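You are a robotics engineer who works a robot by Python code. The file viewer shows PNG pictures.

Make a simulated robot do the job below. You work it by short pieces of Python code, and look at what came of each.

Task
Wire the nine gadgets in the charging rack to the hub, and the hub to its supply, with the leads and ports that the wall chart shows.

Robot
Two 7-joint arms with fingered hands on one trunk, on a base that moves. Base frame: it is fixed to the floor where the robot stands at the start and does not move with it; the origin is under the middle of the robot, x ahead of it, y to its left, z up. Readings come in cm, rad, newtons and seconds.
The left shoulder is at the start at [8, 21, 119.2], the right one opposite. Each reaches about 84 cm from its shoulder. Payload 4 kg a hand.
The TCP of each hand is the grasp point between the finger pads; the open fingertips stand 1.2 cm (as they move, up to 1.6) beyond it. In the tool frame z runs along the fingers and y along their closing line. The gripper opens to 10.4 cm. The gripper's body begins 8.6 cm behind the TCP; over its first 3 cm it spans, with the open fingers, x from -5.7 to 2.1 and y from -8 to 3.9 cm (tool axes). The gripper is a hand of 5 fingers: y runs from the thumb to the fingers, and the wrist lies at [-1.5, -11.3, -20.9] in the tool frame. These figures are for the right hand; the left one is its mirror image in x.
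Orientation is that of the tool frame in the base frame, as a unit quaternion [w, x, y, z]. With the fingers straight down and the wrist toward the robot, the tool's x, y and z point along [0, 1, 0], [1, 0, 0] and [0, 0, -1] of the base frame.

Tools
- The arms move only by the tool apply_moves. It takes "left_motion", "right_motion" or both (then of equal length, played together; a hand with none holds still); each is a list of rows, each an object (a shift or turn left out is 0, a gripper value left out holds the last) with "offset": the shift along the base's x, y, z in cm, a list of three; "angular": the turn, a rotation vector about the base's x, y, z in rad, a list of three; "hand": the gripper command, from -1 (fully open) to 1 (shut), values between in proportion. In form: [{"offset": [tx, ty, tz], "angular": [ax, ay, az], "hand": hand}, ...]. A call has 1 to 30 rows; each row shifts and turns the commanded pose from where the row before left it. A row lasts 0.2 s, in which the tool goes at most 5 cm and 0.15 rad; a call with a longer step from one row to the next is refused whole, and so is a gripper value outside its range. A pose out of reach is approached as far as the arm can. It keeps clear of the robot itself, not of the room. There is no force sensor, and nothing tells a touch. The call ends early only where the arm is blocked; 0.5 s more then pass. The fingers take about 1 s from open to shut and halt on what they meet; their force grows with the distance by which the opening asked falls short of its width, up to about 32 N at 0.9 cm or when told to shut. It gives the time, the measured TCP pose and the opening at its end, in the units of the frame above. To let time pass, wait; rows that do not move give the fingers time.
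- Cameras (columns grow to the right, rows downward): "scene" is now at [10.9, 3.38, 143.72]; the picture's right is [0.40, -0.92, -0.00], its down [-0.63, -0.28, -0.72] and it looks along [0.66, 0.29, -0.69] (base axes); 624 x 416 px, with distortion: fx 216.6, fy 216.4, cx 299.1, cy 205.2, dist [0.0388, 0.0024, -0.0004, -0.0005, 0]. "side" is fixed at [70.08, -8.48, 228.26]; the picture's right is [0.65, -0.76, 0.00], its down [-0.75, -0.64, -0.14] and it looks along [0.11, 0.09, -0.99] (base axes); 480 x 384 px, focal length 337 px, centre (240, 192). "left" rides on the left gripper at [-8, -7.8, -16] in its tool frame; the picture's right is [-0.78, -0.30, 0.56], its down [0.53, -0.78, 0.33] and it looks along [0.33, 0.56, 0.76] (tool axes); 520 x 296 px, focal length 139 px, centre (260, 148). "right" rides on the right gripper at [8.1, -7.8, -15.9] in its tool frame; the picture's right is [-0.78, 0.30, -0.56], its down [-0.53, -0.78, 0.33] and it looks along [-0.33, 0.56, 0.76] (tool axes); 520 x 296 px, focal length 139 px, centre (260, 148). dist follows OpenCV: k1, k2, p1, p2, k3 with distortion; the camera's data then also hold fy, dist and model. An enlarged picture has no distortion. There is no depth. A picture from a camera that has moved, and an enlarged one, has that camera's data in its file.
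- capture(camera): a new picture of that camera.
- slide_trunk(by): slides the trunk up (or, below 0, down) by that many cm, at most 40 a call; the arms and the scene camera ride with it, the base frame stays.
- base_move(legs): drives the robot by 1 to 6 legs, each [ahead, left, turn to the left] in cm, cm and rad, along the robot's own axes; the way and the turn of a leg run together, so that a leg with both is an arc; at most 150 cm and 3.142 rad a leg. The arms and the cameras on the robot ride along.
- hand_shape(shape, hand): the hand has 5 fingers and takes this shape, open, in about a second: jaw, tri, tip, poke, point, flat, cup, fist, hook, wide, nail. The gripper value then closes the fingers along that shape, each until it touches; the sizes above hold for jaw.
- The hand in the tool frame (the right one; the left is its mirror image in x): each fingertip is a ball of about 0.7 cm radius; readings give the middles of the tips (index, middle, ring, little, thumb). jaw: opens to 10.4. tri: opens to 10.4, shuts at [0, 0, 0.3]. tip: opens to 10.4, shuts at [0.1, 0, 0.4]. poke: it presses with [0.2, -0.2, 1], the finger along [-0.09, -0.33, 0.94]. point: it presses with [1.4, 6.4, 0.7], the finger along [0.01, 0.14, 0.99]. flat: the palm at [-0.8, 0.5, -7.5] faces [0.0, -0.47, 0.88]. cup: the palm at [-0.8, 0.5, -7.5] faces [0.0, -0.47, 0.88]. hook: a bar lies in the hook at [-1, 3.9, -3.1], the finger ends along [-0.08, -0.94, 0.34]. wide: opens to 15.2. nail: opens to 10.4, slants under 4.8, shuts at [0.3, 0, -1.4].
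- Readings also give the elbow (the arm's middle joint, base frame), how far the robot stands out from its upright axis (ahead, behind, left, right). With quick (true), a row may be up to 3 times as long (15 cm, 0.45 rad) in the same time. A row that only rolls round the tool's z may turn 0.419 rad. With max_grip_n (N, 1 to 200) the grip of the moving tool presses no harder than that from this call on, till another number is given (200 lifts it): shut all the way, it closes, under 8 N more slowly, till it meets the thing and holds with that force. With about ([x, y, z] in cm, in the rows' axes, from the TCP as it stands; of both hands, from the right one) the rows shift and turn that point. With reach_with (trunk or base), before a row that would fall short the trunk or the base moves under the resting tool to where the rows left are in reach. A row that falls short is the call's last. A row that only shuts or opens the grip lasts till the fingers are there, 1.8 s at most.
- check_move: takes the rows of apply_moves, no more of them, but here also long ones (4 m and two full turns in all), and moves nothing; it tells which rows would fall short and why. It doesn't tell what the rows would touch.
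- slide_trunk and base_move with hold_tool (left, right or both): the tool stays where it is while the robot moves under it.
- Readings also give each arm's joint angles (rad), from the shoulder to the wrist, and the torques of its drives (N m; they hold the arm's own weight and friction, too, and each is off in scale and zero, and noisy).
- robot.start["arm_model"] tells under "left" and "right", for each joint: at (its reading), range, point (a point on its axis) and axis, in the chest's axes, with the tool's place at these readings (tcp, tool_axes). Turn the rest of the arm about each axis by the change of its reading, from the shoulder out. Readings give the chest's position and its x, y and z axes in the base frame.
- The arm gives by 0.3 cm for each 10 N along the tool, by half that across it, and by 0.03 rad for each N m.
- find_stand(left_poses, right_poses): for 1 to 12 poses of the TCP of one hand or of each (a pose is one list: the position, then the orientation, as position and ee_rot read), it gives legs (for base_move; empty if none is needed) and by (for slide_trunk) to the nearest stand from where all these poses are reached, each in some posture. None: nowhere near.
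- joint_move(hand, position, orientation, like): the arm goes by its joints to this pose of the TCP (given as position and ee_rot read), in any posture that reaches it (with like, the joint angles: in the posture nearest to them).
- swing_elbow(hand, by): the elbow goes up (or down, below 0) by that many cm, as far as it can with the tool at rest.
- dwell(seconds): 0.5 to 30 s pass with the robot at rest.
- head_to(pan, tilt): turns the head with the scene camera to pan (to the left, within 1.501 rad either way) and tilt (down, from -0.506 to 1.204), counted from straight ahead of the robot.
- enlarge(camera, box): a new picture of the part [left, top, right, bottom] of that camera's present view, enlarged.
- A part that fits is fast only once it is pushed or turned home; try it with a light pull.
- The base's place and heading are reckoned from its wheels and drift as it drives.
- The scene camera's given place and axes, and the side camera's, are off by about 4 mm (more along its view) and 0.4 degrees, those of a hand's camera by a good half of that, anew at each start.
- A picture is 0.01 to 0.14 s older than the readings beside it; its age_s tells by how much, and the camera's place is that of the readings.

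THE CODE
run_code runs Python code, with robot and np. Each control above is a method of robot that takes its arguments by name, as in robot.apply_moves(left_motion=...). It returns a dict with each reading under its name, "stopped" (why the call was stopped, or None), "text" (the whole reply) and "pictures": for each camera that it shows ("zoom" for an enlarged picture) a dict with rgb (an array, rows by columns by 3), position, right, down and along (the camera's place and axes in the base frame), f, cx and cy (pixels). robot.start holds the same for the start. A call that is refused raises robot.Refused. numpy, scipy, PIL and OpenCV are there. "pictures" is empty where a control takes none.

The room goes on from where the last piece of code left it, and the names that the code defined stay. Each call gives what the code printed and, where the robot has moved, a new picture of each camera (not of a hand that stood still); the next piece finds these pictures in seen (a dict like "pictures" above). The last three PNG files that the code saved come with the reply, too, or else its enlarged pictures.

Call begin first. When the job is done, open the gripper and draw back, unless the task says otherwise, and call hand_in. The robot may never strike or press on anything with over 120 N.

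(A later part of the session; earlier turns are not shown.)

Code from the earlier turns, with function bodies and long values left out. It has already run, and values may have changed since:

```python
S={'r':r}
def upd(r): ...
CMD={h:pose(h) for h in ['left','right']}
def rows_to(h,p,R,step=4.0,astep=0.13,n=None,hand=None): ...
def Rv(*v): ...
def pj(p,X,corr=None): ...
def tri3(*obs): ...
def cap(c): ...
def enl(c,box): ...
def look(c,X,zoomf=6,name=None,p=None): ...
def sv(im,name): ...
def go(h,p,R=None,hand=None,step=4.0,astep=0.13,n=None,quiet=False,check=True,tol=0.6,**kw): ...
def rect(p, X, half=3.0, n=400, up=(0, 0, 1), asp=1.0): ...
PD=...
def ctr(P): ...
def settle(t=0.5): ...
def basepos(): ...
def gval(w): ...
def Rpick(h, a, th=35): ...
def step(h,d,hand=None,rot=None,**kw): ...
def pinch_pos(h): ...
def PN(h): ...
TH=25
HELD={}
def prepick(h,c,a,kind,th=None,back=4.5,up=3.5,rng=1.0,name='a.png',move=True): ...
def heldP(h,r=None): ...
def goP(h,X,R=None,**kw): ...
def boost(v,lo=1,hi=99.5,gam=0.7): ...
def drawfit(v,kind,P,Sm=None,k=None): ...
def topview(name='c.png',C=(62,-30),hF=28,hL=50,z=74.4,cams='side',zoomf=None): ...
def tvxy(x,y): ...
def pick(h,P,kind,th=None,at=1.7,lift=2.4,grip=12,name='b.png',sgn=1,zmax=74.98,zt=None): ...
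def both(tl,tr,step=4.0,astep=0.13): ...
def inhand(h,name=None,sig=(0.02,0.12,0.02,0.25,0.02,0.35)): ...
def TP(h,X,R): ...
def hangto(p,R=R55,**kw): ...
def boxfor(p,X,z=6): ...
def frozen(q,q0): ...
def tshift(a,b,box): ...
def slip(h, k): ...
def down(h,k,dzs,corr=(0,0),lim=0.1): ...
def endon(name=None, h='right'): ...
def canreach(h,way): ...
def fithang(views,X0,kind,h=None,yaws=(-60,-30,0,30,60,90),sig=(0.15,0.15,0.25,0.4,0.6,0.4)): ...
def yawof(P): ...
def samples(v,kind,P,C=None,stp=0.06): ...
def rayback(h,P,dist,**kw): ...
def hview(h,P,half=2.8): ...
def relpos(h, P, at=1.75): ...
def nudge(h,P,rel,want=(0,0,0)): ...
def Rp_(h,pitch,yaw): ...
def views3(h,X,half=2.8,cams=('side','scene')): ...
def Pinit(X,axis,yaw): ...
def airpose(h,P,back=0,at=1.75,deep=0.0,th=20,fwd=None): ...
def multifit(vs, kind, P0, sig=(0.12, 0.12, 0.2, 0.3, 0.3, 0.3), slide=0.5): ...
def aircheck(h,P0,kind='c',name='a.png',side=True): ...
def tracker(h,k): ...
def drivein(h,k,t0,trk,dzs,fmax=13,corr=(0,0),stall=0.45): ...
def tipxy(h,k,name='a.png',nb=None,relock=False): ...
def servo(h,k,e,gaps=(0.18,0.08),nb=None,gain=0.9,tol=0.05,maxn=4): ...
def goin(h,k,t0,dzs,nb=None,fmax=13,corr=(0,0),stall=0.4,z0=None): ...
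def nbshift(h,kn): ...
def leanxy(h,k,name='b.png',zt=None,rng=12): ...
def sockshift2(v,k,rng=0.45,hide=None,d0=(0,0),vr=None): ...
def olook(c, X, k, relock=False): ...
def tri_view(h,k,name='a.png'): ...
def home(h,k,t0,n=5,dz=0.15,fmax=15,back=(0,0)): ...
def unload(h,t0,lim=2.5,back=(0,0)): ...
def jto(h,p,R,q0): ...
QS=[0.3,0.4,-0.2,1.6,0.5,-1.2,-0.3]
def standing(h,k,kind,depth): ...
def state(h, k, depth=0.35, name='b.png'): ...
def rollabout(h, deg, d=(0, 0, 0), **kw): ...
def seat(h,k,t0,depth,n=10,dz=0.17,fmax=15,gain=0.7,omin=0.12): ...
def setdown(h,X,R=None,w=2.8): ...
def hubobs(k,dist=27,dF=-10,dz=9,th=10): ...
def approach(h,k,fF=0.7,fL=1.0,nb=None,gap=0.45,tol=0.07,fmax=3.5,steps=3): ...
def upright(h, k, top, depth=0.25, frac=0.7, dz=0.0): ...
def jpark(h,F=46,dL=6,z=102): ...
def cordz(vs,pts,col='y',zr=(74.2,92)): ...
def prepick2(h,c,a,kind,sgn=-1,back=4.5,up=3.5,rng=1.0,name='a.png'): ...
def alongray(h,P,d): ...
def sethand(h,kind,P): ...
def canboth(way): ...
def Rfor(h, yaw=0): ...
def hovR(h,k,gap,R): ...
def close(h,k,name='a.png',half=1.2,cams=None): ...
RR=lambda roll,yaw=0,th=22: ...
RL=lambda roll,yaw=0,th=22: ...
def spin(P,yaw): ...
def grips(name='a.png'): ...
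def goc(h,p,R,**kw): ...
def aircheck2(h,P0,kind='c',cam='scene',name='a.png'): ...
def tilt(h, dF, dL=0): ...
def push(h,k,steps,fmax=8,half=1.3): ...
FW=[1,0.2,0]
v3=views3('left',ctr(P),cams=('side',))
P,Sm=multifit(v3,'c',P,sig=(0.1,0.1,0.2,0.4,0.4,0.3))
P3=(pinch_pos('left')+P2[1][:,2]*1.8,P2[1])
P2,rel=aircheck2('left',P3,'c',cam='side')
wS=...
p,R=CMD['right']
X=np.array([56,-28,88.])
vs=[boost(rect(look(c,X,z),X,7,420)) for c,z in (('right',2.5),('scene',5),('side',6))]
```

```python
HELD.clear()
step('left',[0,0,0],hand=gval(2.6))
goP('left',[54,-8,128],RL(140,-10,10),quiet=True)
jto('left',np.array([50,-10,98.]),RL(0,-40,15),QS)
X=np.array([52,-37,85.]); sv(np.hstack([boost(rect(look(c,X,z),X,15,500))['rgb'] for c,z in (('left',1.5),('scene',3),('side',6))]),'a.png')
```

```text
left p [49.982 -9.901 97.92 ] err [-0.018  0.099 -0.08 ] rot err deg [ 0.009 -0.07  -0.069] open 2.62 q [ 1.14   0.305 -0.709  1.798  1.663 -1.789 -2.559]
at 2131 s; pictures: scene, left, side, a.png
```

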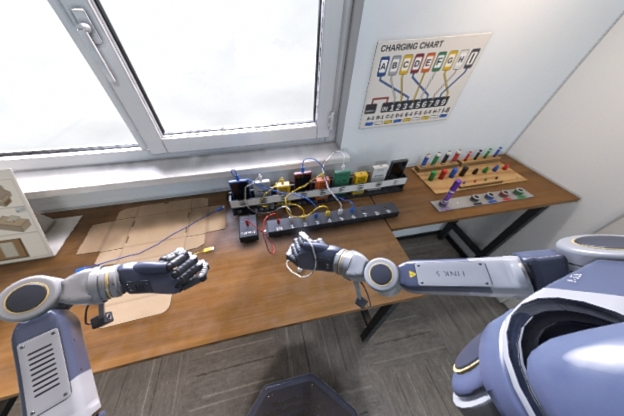

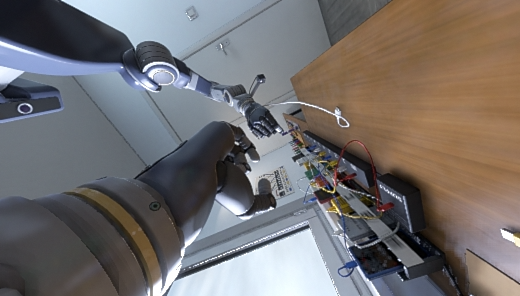

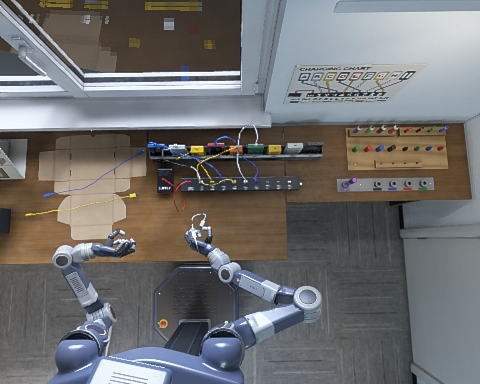

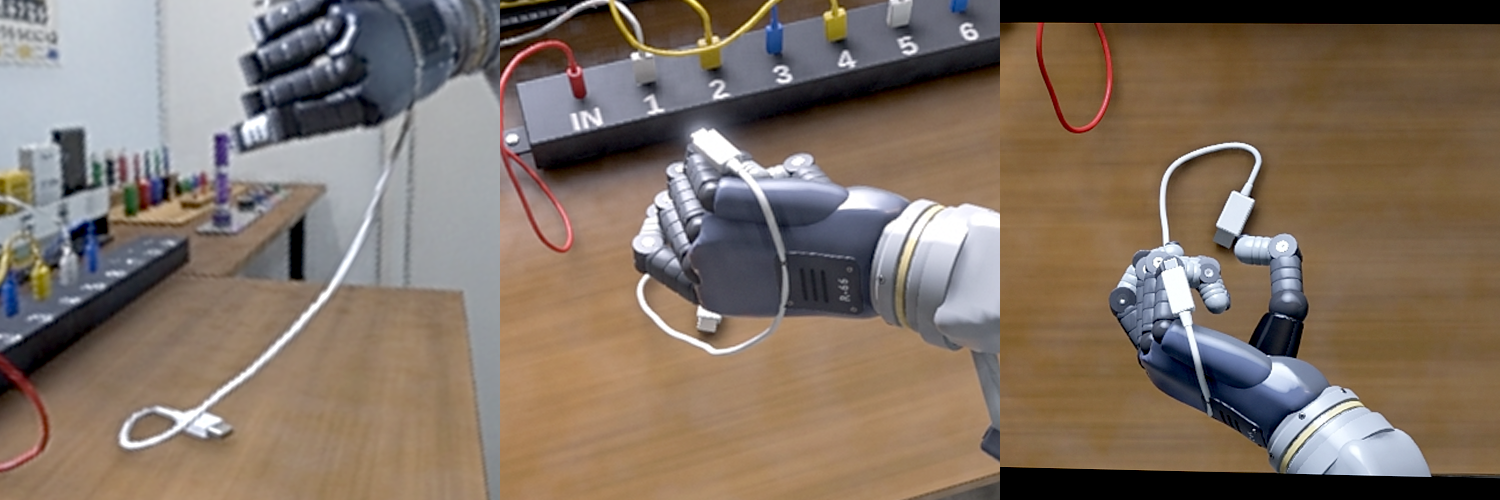

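```python
step('right',[2,-1,-8],n=5)
rollabout('right',-20,d=(1,-4,0))
step('right',[1,-14,1],n=7); step('right',[-3,-4,12],n=4); settle()
topview('c.png',C=(55,-35),hF=20,hL=32)
```

```text
Traceback (most recent call last):
  File "code379", line 2, in <module>
    rollabout('right',-20,d=(1,-4,0))
    ~~~~~~~~~^^^^^^^^^^^^^^^^^^^^^^^^
  File "code229", line 4, in rollabout
    go(h,X+np.array(d,float)+dR@(p-X),dR@R,quiet=True,check=False,tol=2.0,n=2,**kw); settle()
    ~~^^^^^^^^^^^^^^^^^^^^^^^^^^^^^^^^^^^^^^^^^^^^^^^^^^^^^^^^^^^^^^^^^^^^^^^^^^^^^
  File "code14", line 11, in go
    r=upd(robot.apply_moves(**{h+'_motion':rows[i:i+30]},**kw))
          ~~~~~~~~~~~~~~~~~^^^^^^^^^^^^^^^^^^^^^^^^^^^^^^^^^^^
Refused: row 1 steps farther than a row can; nothing moved
at 2133 s; pictures: scene, right, side
```

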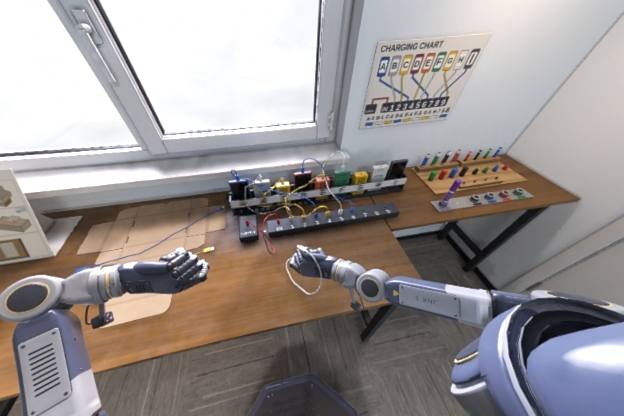

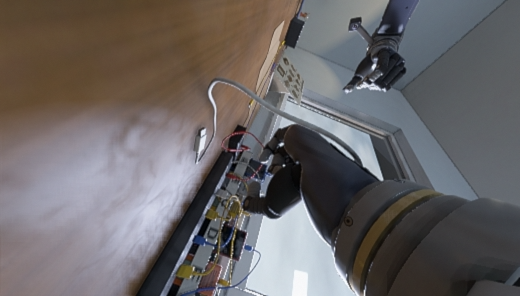

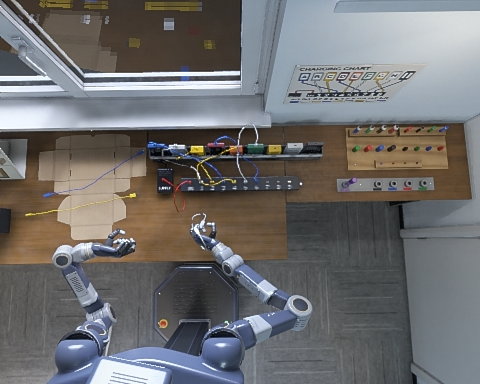

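```python
p,R=CMD['right']; X=p+R@PN('right')
goP('right',X+[0,-3,1],Rv(-25,0,0)@R,quiet=True,astep=0.08)
step('right',[0,-14,0],n=8); step('right',[-3,-4,12],n=4); settle()
topview('c.png',C=(55,-35),hF=20,hL=32)
```

```text
at 2139 s; pictures: scene, right, side, c.png
```

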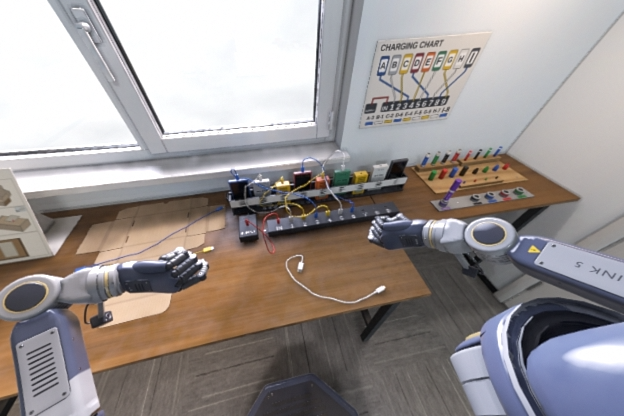

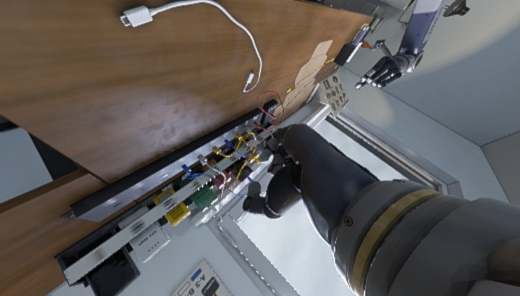

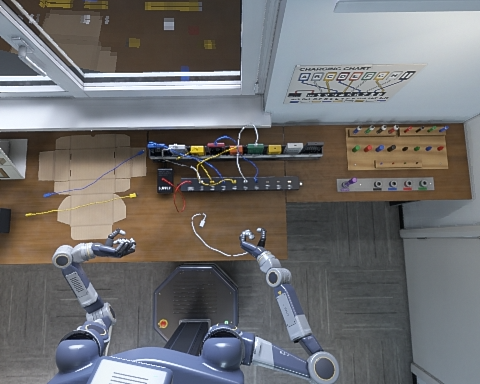

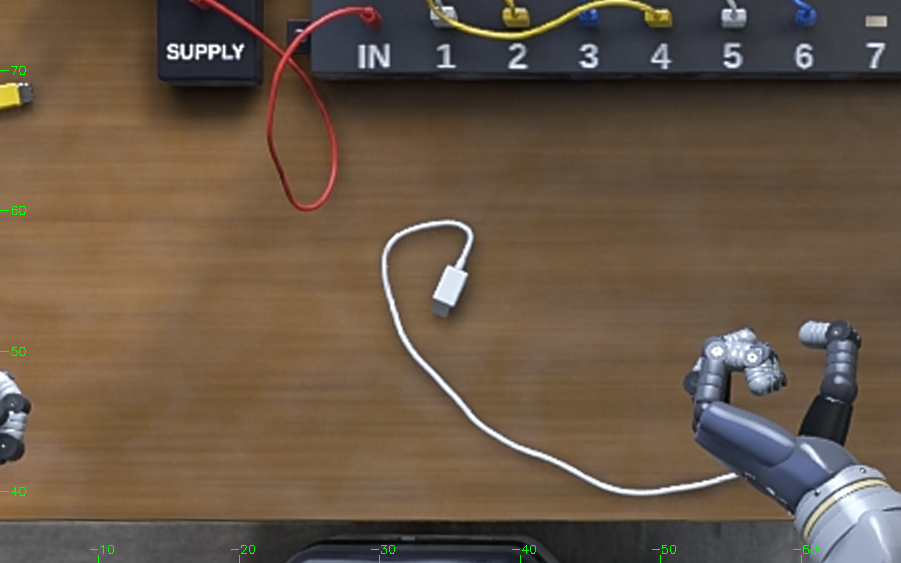

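```python
import inspect
topview('c.png',C=(62,-20),hF=32,hL=70)
```

```text
at 2139 s; pictures: c.png
```

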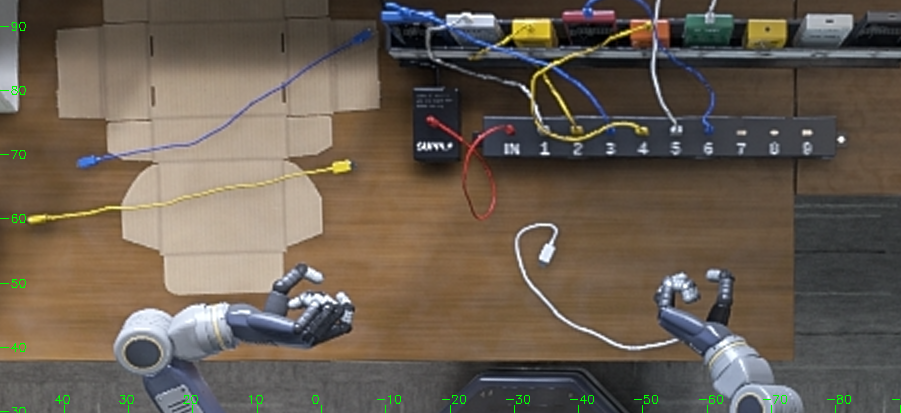

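```python
print(S['r']['right_shape'],S['r']['left_shape'],S['r']['right_opening'],S['r']['left_opening'],TH)
print(np.round(S['r']['right_joints'],2) if 'right_joints' in S['r'] else [k for k in S['r']])
print(tvxy(546,252),tvxy(543,263),tvxy(550,242))
c=tvxy(546,254); a=tvxy(542,264)-tvxy(551,241); a/=np.linalg.norm(a); print(c,a)
R=Rpick('right',a,TH)
print(canreach('right',[([52,-42,92],R),([c[0],c[1],80],R),([c[0],c[1],75],R)]))
print(PD)
```

```text
nail nail 2.88 2.62 25
['stopped', 'text', 'time_s', 'left_position', 'left_ee_rot', 'left_opening', 'left_shape', 'left_fingertips', 'left_joint angles', 'left_joint torques', 'left_elbow', 'right_position', 'right_ee_rot', 'right_opening', 'right_shape', 'right_fingertips', 'right_joint angles', 'right_joint torques', 'right_elbow', 'trunk travel left (down, up)', 'robot x, y, heading', 'stands out', 'chest position', 'chest axes', 'head pan, tilt', 'pictures']
[ 54.844 -34.933] [ 53.133 -34.467] [ 56.4   -35.556]
[ 54.533 -34.933] [-0.931  0.364]
(True, 'every row is in reach\nright fingertips at the last pose, as now bent (base frame): [[62.9, 12.2, 74.9], [66.1, 10.8, 77.4], [67.9, 11.2, 77.6], [69.1, 11.6, 77.')
{'a': {'L': 2.6, 'W': 1.6, 'T': 0.8, 'r': 0.15, 'l': 0.95, 'w': 1.2, 't': 0.45}, 'c': {'L': 2.6, 'W': 1.25, 'T': 0.65, 'r': 0.15, 'l': 0.67, 'w': 0.83, 't': 0.26}, 'o': {'L': 2.6, 'W': 1.1, 'T': 1.1, 'r': 0.1, 'l': 0.95, 'w': 0.55, 't': 0.55}}
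at 2139 s; pictures: scene, side
```

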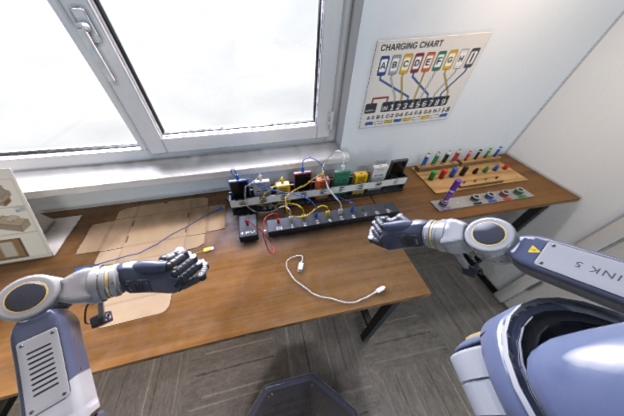

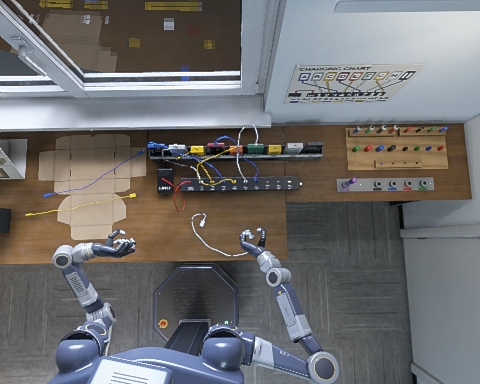

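```python
h='right'
goP(h,[52,-42,90],R,quiet=True)
P=prepick(h,c,a,'a')
print(np.round(S['r']['right_joint angles'],2))
```

```text
right p [ 58.314 -36.324  76.81 ] err [-0.025  0.098 -0.233] rot err deg [-0.13   0.164 -0.19 ] open 2.77 q [ 0.475  1.251 -1.997  0.782 -0.625  1.056  1.99 ]
plug mid [ 54.658 -34.969  74.45 ] dir deg 155.8 [(147, 0.005, 1.0)]
[ 0.48  1.25 -2.    0.78 -0.62  1.05  1.99]
at 2145 s; pictures: scene, right, side, a.png
```

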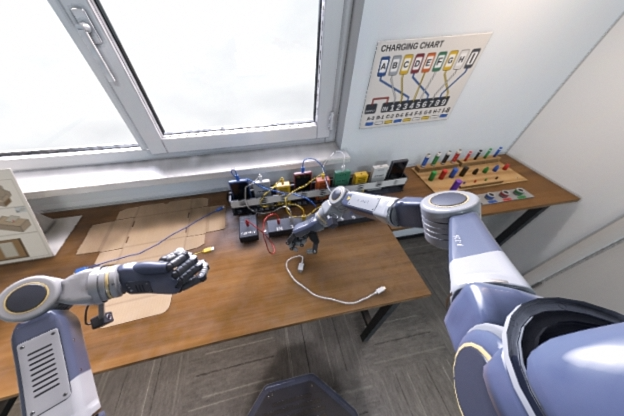

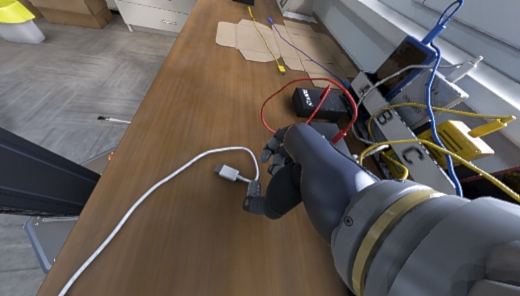

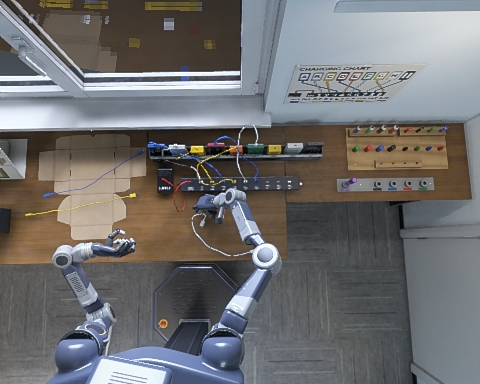

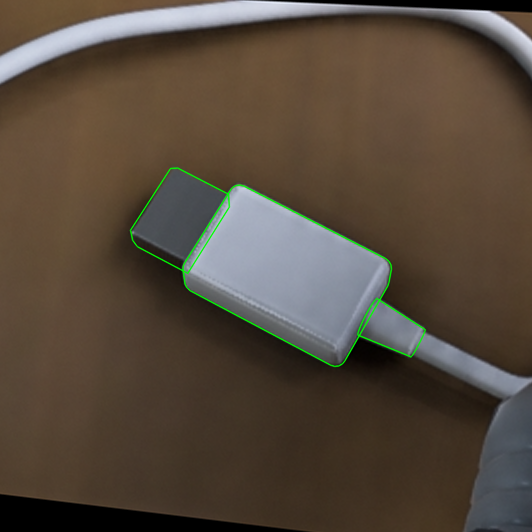

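```python
ok=pick('right',P,'a',grip=8); print(ok)
if ok: inhand('right','a.png'); print(relpos('right',heldP('right')).round(2))
```

```text
touch at [ 55.005 -35.042  74.784] aim [ 55.023 -35.133  74.85 ] [-0.2 -0.6  3.5]
opening 1.14 1.09 [0.36, 1.17, -1.34] [0.31, -1.58, -1.49]
True
inhand [(163, 1.0)] [ 0.088 -0.021  0.234]
[0.04 0.07 0.36]
at 2153 s; pictures: scene, right, side, b.png, a.png
```

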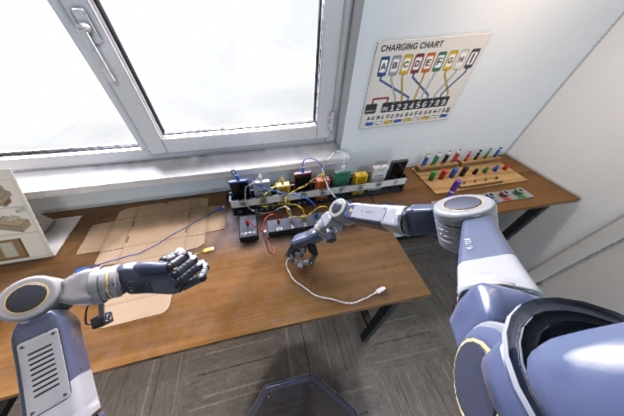

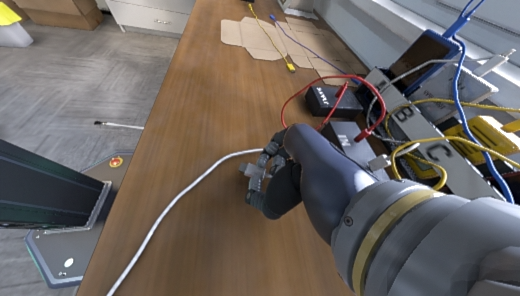

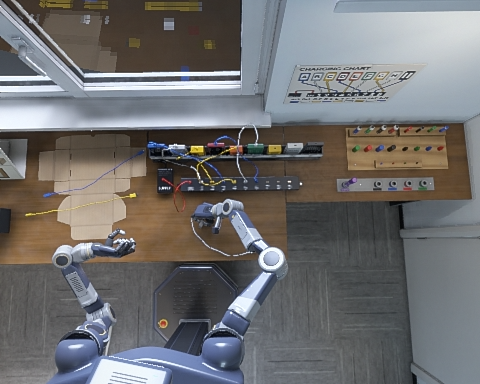

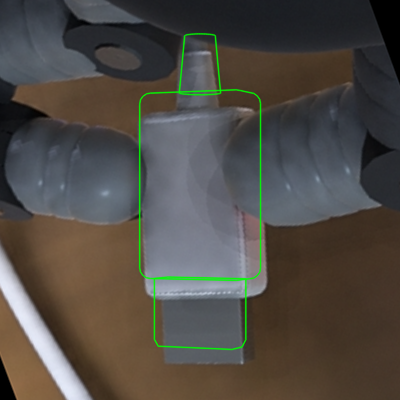

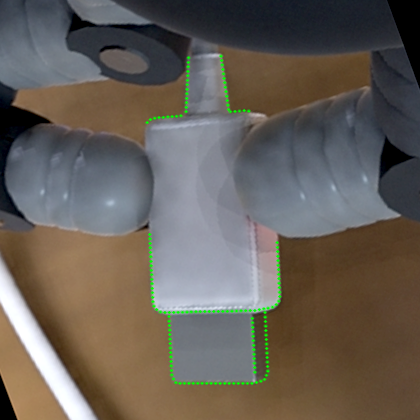

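```python
R1=Rpick('right',(-0.5,0.87),TH); R2=RR(95,0,12); R3=RR(160,0,5)
way=[([54,-37,84],CMD['right'][1]),([52,-40,96],R1),([54,-37,114],R2),([55,-31,137],R3)]
for i in range(1,5): print(canreach('right',way[:i]))
print(S['r']['chest position'],basepos())
```

```text
(True, 'every row is in reach\nright fingertips at the last pose, as now bent (base frame): [[64.2, 9.6, 83.8], [67.3, 9.1, 87.0], [69.1, 9.4, 87.1], [70.4, 9.7, 87.0], ')
(True, 'every row is in reach\nright fingertips at the last pose, as now bent (base frame): [[65.5, 6.1, 95.8], [67.8, 3.9, 99.0], [69.4, 3.1, 99.1], [70.6, 2.6, 99.0], ')
(True, 'every row is in reach\nright fingertips at the last pose, as now bent (base frame): [[64.8, 8.6, 115.1], [63.4, 4.6, 113.4], [64.2, 3.0, 113.0], [64.9, 2.0, 112.')
(True, 'every row is in reach\nright fingertips at the last pose, as now bent (base frame): [[62.2, 12.8, 137.4], [58.7, 10.7, 135.4], [58.4, 10.0, 133.8], [58.3, 9.5, 1')
[23.23, -15.36, 119.11] (array([  7.038, -25.164]), np.float64(-0.012545889047455128))
at 2153 s; pictures: scene, side
```

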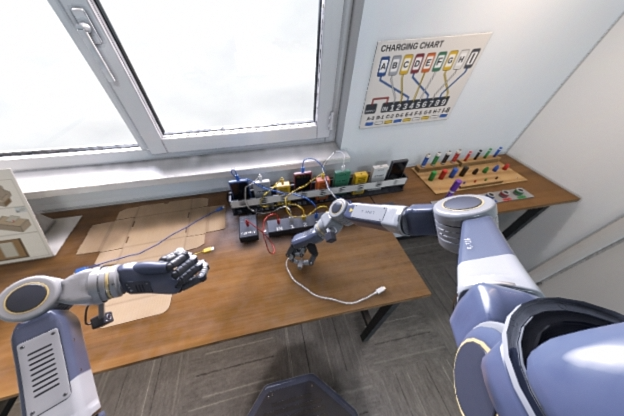

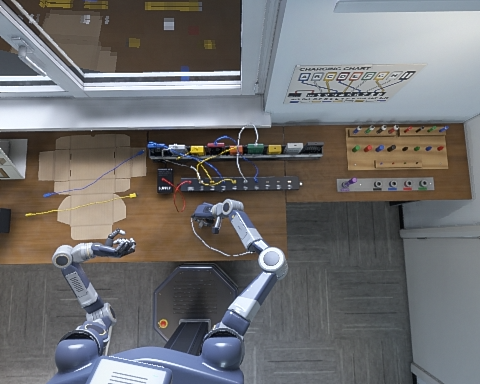

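```python
for X,R in way[:3]:
    goP('right',X,R,step=3,quiet=True); print(S['r']['right_opening'])
    assert S['r']['right_opening']>0.7
settle(); grips('a.png')
```

```text
1.09
1.09
1.17
inhand [(163, 1.0)] [-0.324 -0.076  0.034]
right axis [ 0.91 -0.02  0.42] rel [0.04 0.35 0.56] open 1.17
at 2164 s; pictures: scene, right, side, a.png
```

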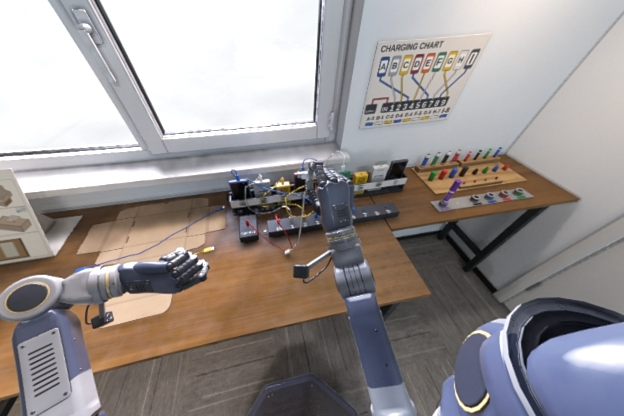

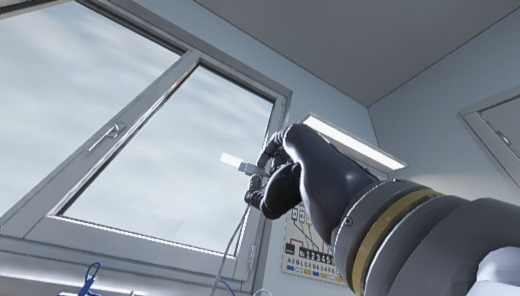

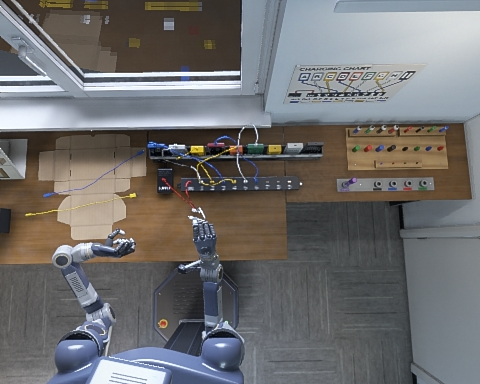

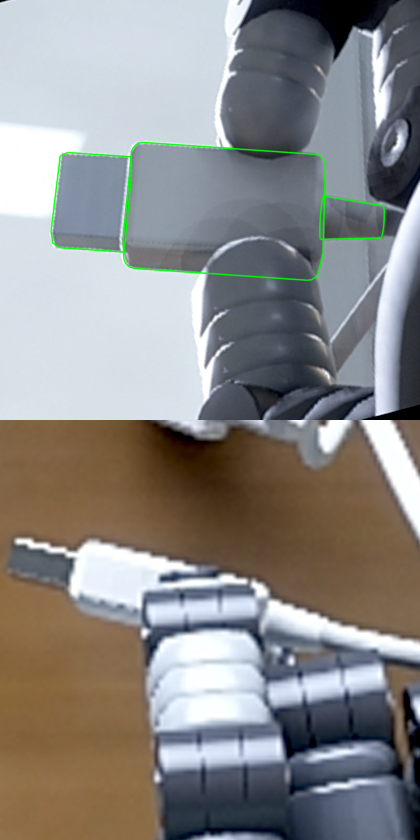

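```python
q=enl('scene',[230,180,350,280]); sv(q['rgb'],'a.png')
q=enl('side',[150,160,240,232]); sv(q['rgb'],'b.png')
q=cap('left'); sv(q['rgb'],'c.png')
```

```text
at 2164 s; pictures: a.png, b.png, c.png
```

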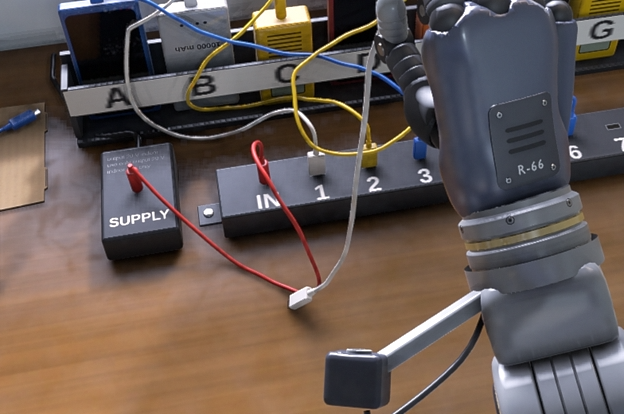

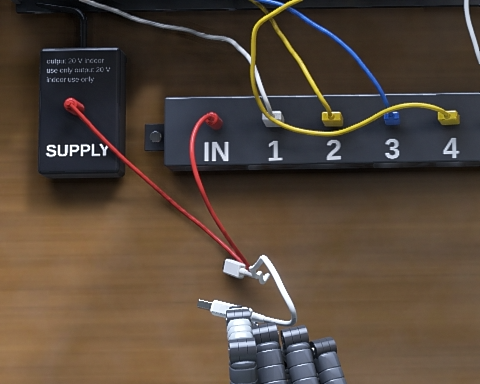

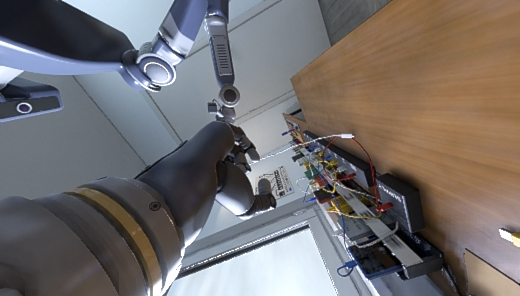

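```python
ps=cap('scene'); pd_=cap('side'); pl=cap('left')
X,e=tri3((ps,(230+303/624*120,180+298/416*100)),(pd_,(150+235/480*90,160+269/384*72)),(pl,(347,136))); print(X,e)
ims=[boost(rect(look(c,X,6),X,6,500))['rgb'] for c in ('scene','side','left')]
sv(np.hstack(ims),'a.png')
```

```text
[ 60.76  -31.626  75.403] [0.225, 0.29, 0.413]
at 2164 s; pictures: a.png
```

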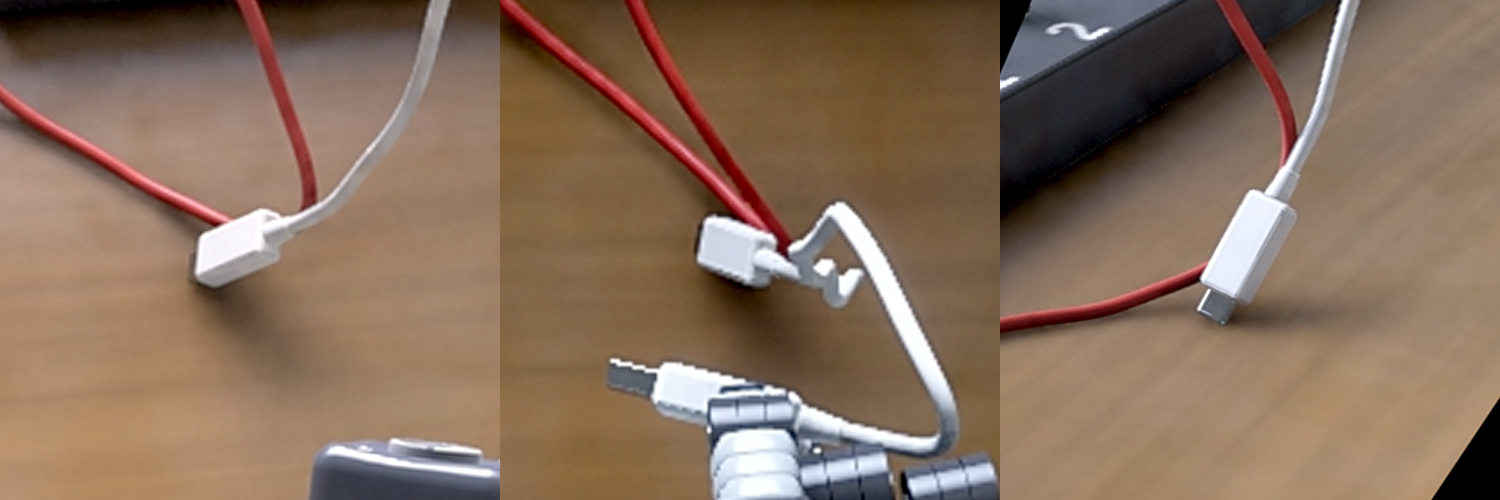

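```python
step('right',[-1,0,5],n=4); settle(); print(S['r']['right_opening'])
X2=X+[0,0,3]
ims=[boost(rect(look(c,X2,5),X2,9,500))['rgb'] for c in ('scene','side','left')]
sv(np.hstack(ims),'a.png')
```

```text
1.17
at 2169 s; pictures: scene, right, side, a.png
```

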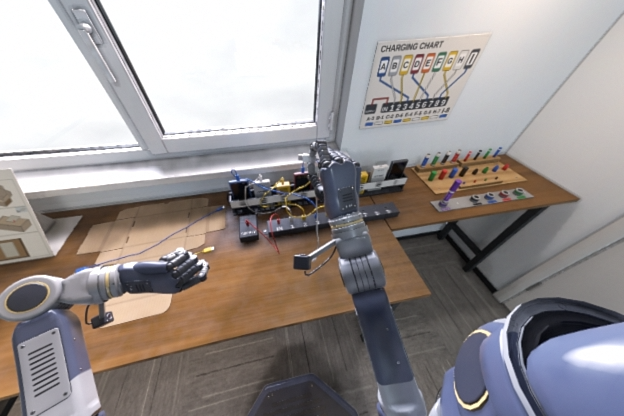

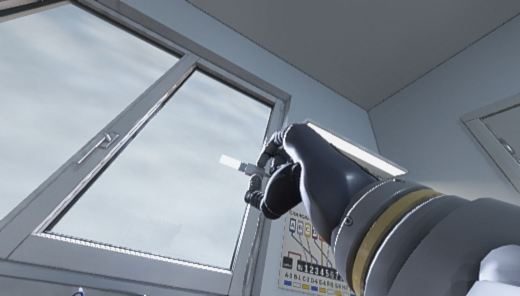

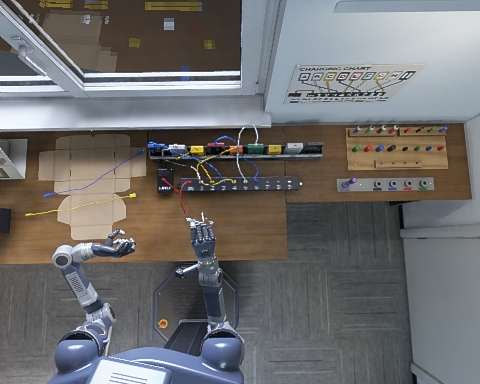

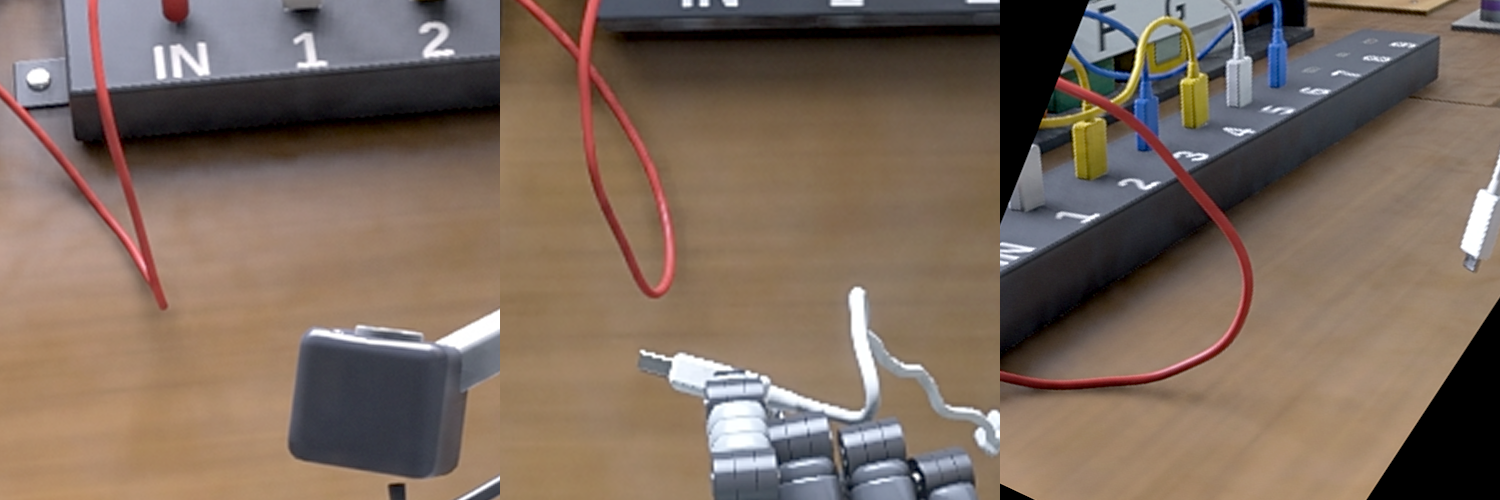

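```python
goP('right',[55,-31,137],R3,step=2.5,quiet=True); print(S['r']['right_opening'])
upd(robot.dwell(seconds=12)); grips('a.png')
ps=cap('scene'); pl=cap('left'); sv(pl['rgb'],'b.png')
```

```text
1.09
inhand [(163, 0.98)] [ 0.123 -0.22  -0.131]
right axis [ 0.87 -0.05  0.49] rel [-0.03  0.22  0.49] open 1.07
at 2185 s; pictures: scene, right, side, a.png, b.png
```

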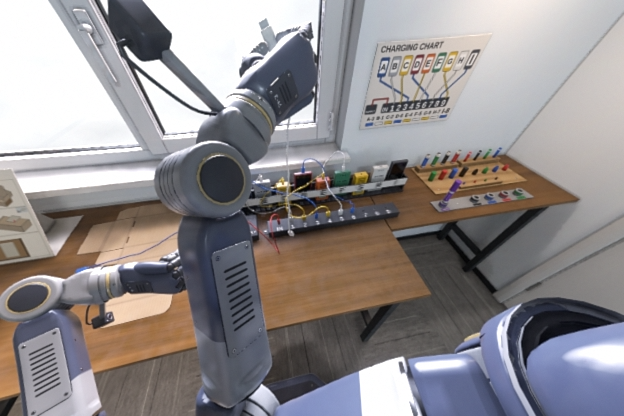

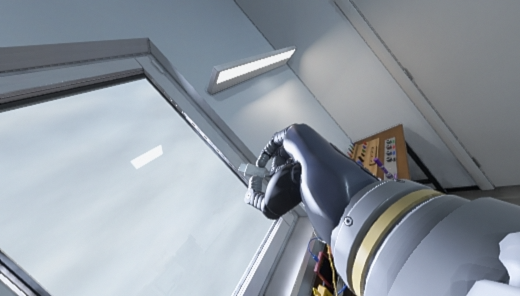

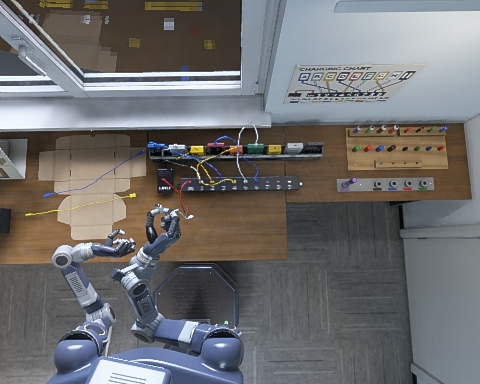

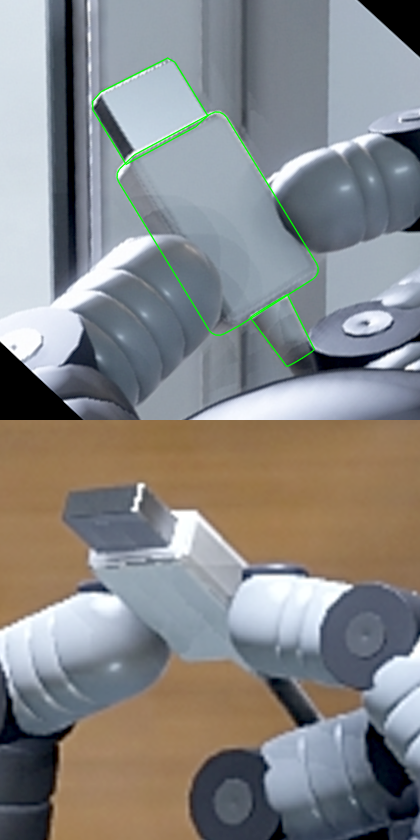

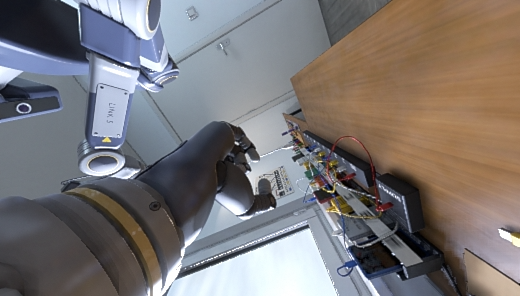

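```python
ps=cap('scene'); pd_=cap('side'); pl=cap('left')
X,e=tri3((ps,(291,232)),(pd_,(190,216))); print(X,e,pj(pl,X))
vs=views3('left',X,half=3.2); sv(np.hstack([v['rgb'] for v in vs]),'a.png')
```

```text
[ 56.722 -32.291  92.175] [0.188, 0.188] [287.552 146.785]
at 2185 s; pictures: a.png
```

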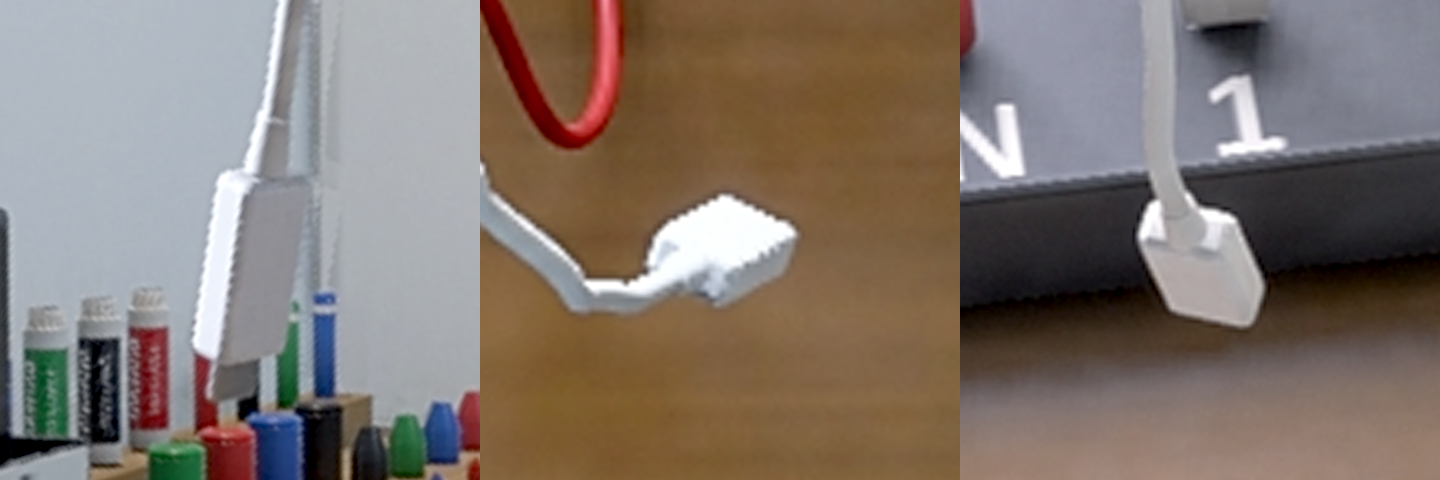

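```python
ax=np.array([0.17,-0.32,-0.93]); ax/=np.linalg.norm(ax)
Xc,e=tri3((vs[0],(255,268)),(vs[1],(722-480,250)),(vs[2],(1203-960,268))); print(Xc,e)
P,Sm=multifit(vs,'c',Pinit(Xc+ax*1.3,ax,-30))
sv(np.hstack([drawfit(v,'c',P,s) for v,s in zip(vs,Sm)]),'a.png')
FW=np.array([0.85,-0.5,0]); 
print(S['r']['left_opening'], CMD['left'][0])
tg=rayback('left',P,5,th=21,fwd=FW); print(tg[0],tg[1].round(2)); print(robot.check_move(left_motion=rows_to('left',*tg,step=10,astep=0.4))['text'][:200])
```

```text
[ 56.55  -32.3    91.795] [0.043, 0.063, 0.022]
at [ 56.89 -32.55  90.6 ] axis [ 0.23 -0.2  -0.95] yaw -27.6 [(166, 0.93), (95, 1.0), (102, 1.0)]
2.62 [ 50. -10.  98.]
[ 54.961 -29.283  90.379] [[ 0.09 -0.46  0.88]
 [ 0.03 -0.88 -0.47]
 [ 1.    0.07 -0.06]]
every row is in reach
left fingertips at the last pose, as now bent (base frame): [[59.3, 12.3, 90.4], [55.6, 13.8, 91.5], [54.8, 14.0, 93.2], [54.1, 14.0, 94.3], [58.1, 16.2, 90.1]]
at 2185 s; pictures: scene, side, a.png
```

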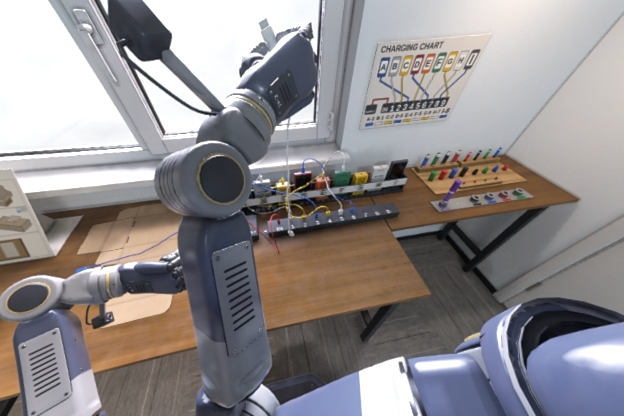

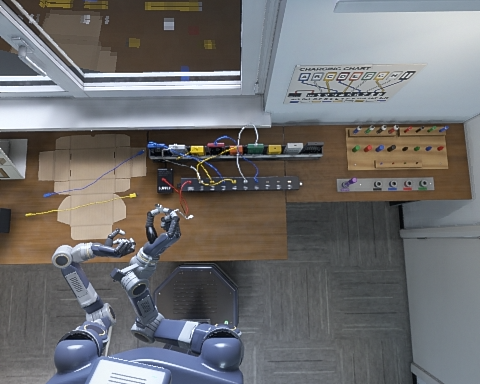

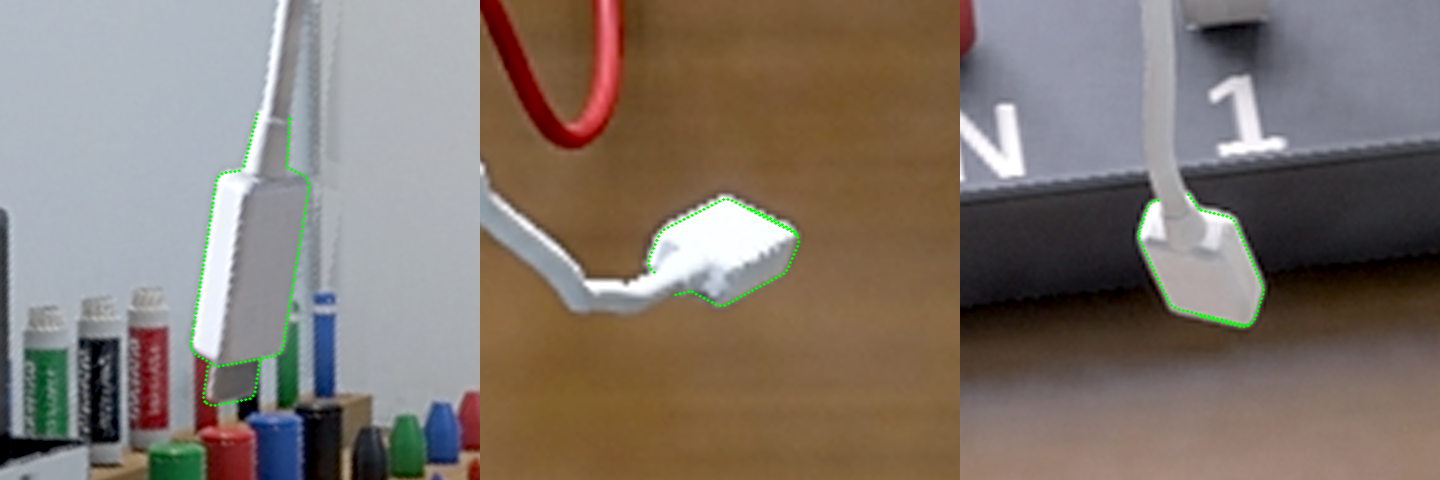

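```python
h='left'
go(h,*rayback(h,P,10,th=21,fwd=FW),hand=gval(2.6),quiet=True,step=3)
go(h,*rayback(h,P,5,th=21,fwd=FW),quiet=True,step=2); settle(); upd(robot.dwell(seconds=3))
vs=views3(h,ctr(P)); P,Sm=multifit(vs,'c',P)
sv(np.hstack([drawfit(v,'c',P,s) for v,s in zip(vs,Sm)]),'a.png'); print(S['r']['right_opening'])
```

```text
NOT MOVED: left hand would fall short: row 7 (row 7: joint 7 at its end (1 is at the shoulder); short by 2.6 cm and 0.035 rad; another posture of the arm reaches the last pose; with reach_with the robot looks for a place from which the rows are in reach)
left fingertips at the last pose, as now bent (base frame): [[54.8, 13.1, 88.4], [51.1, 14.6, 89.5], [50.3, 14.8, 91.1], [49.6, 14.8, 92.3], [53.6, 17.0, 88.1]]
Traceback (most recent call last):
  File "code394", line 2, in <module>
    go(h,*rayback(h,P,10,th=21,fwd=FW),hand=gval(2.6),quiet=True,step=3)
    ~~^^^^^^^^^^^^^^^^^^^^^^^^^^^^^^^^^^^^^^^^^^^^^^^^^^^^^^^^^^^^^^^^^^
  File "code14", line 9, in go
    print('NOT MOVED:',t); raise RuntimeError('reach')
                           ^^^^^^^^^^^^^^^^^^^^^^^^^^^
RuntimeError: reach
at 2185 s; pictures: scene, side
```

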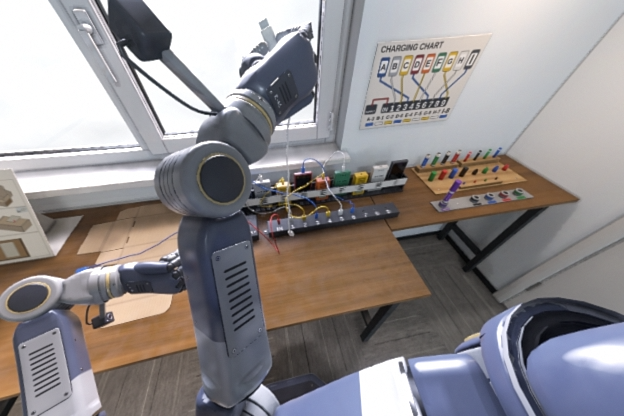

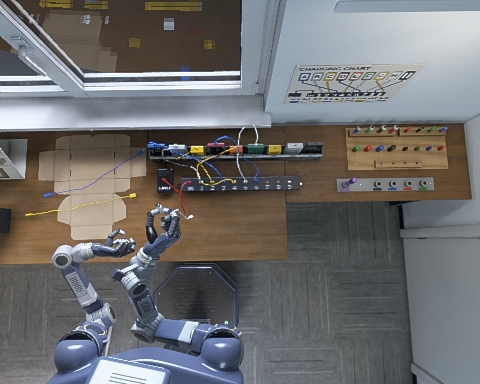

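```python
print(np.round(S['r']['left_joint angles'],2),S['r']['left_elbow'])
go(h,*rayback(h,P,5,th=21,fwd=FW),hand=gval(2.6),quiet=False,step=2.5); settle(); upd(robot.dwell(seconds=3))
vs=views3(h,ctr(P)); P,Sm=multifit(vs,'c',P)
sv(np.hstack([drawfit(v,'c',P,s) for v,s in zip(vs,Sm)]),'a.png'); print(S['r']['right_opening'])
```

```text
[ 1.15  0.3  -0.72  1.79  1.66 -1.79 -2.56] [10.44, 11.89, 90.18]
left p [ 55.152 -29.216  90.25 ] err [ 0.192  0.066 -0.129] rot err deg [-0.233  0.142 -0.136] open 2.62 q [ 0.827 -0.044 -0.969  1.627  1.506 -0.99  -3.004]
at [ 56.91 -32.53  90.6 ] axis [ 0.22 -0.19 -0.96] yaw -22.8 [(142, 1.0), (94, 1.0), (100, 0.94)]
1.06
at 2191 s; pictures: scene, left, side, a.png
```

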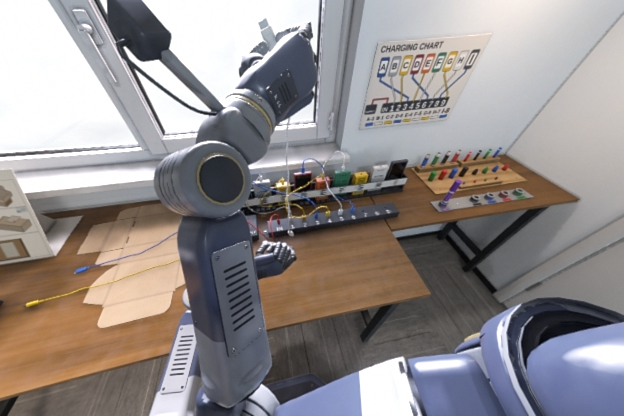

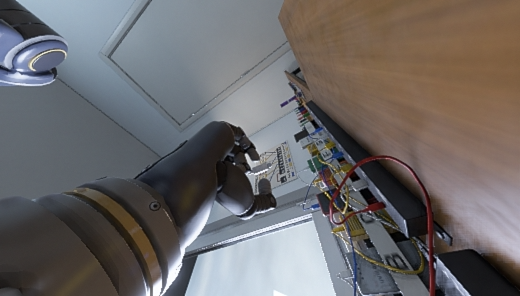

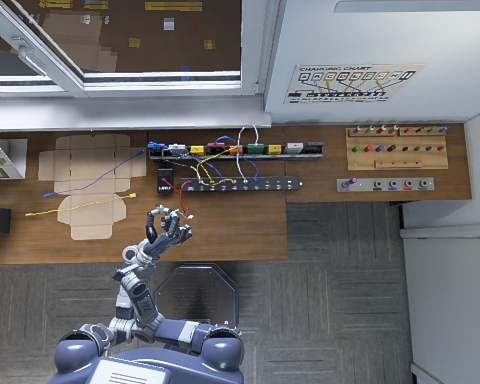

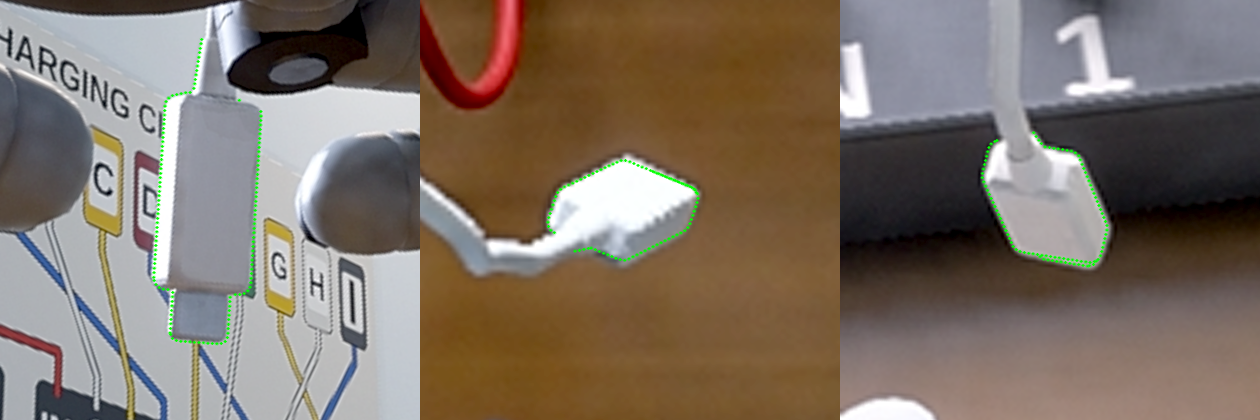

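```python
P=spin(P,0) if False else P
for d in (2,0):
    tg=rayback(h,P,d,th=21,fwd=FW); print(d,robot.check_move(left_motion=rows_to('left',*tg,step=10,astep=0.4))['text'][:200])
print([j['range'] for j in robot.start['arm_model']['left']['joints']] if 'joints' in robot.start['arm_model']['left'] else robot.start['arm_model']['left'])
```

```text
2 every row is in reach
left fingertips at the last pose, as now bent (base frame): [[62.2, 11.8, 91.7], [58.3, 13.0, 92.8], [57.6, 13.2, 94.4], [56.9, 13.2, 95.6], [60.7, 15.6, 91.3]]
0 every row is in reach
left fingertips at the last pose, as now bent (base frame): [[64.1, 11.6, 92.5], [60.2, 12.9, 93.6], [59.4, 13.1, 95.2], [58.7, 13.0, 96.4], [62.5, 15.4, 92.1]]
{'at': [0.05882, 0.35046, 0.05847, 2.26561, 0.05725, -1.97222, -0.08063], 'range': [[-1.8675, 1.8675], [-1.15192, 2.16421], [-2.56563, 2.56563], [0.03491, 2.56563], [-2.86234, 2.86234], [-2.00713, 2.00713], [-3.00197, 3.00197]], 'point': [[7.76, 20.98, 7.03], [7.78, 20.99, 0.03], [10.88, 21.17, -8.42], [16.25, 21.37, -28.82], [19.28, 21.9, -19.51], [29.39, 23.41, -1.85], [33.61, 23.41, -7.43]], 'axis': [[-0.0019, -0.0001, 1.0], [0.0588, -0.9983, 0.0], [-0.3445, -0.0203, 0.9386], [0.1134, -0.9933, 0.0202], [-0.4953, -0.0741, -0.8655], [0.0639, -0.9968, 0.0488], [-0.604, 0.0003, 0.797]], 'slides': [False, False, False, False, False, False, False], 'tcp': [40.79, 21.91, -22.74], 'tool_axes': [[0.0002, 1.0, -0.0002], [1.0, -0.0002, 0.0027], [0.0027, -0.0002, -1.0]]}
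at 2191 s; pictures: scene, side
```

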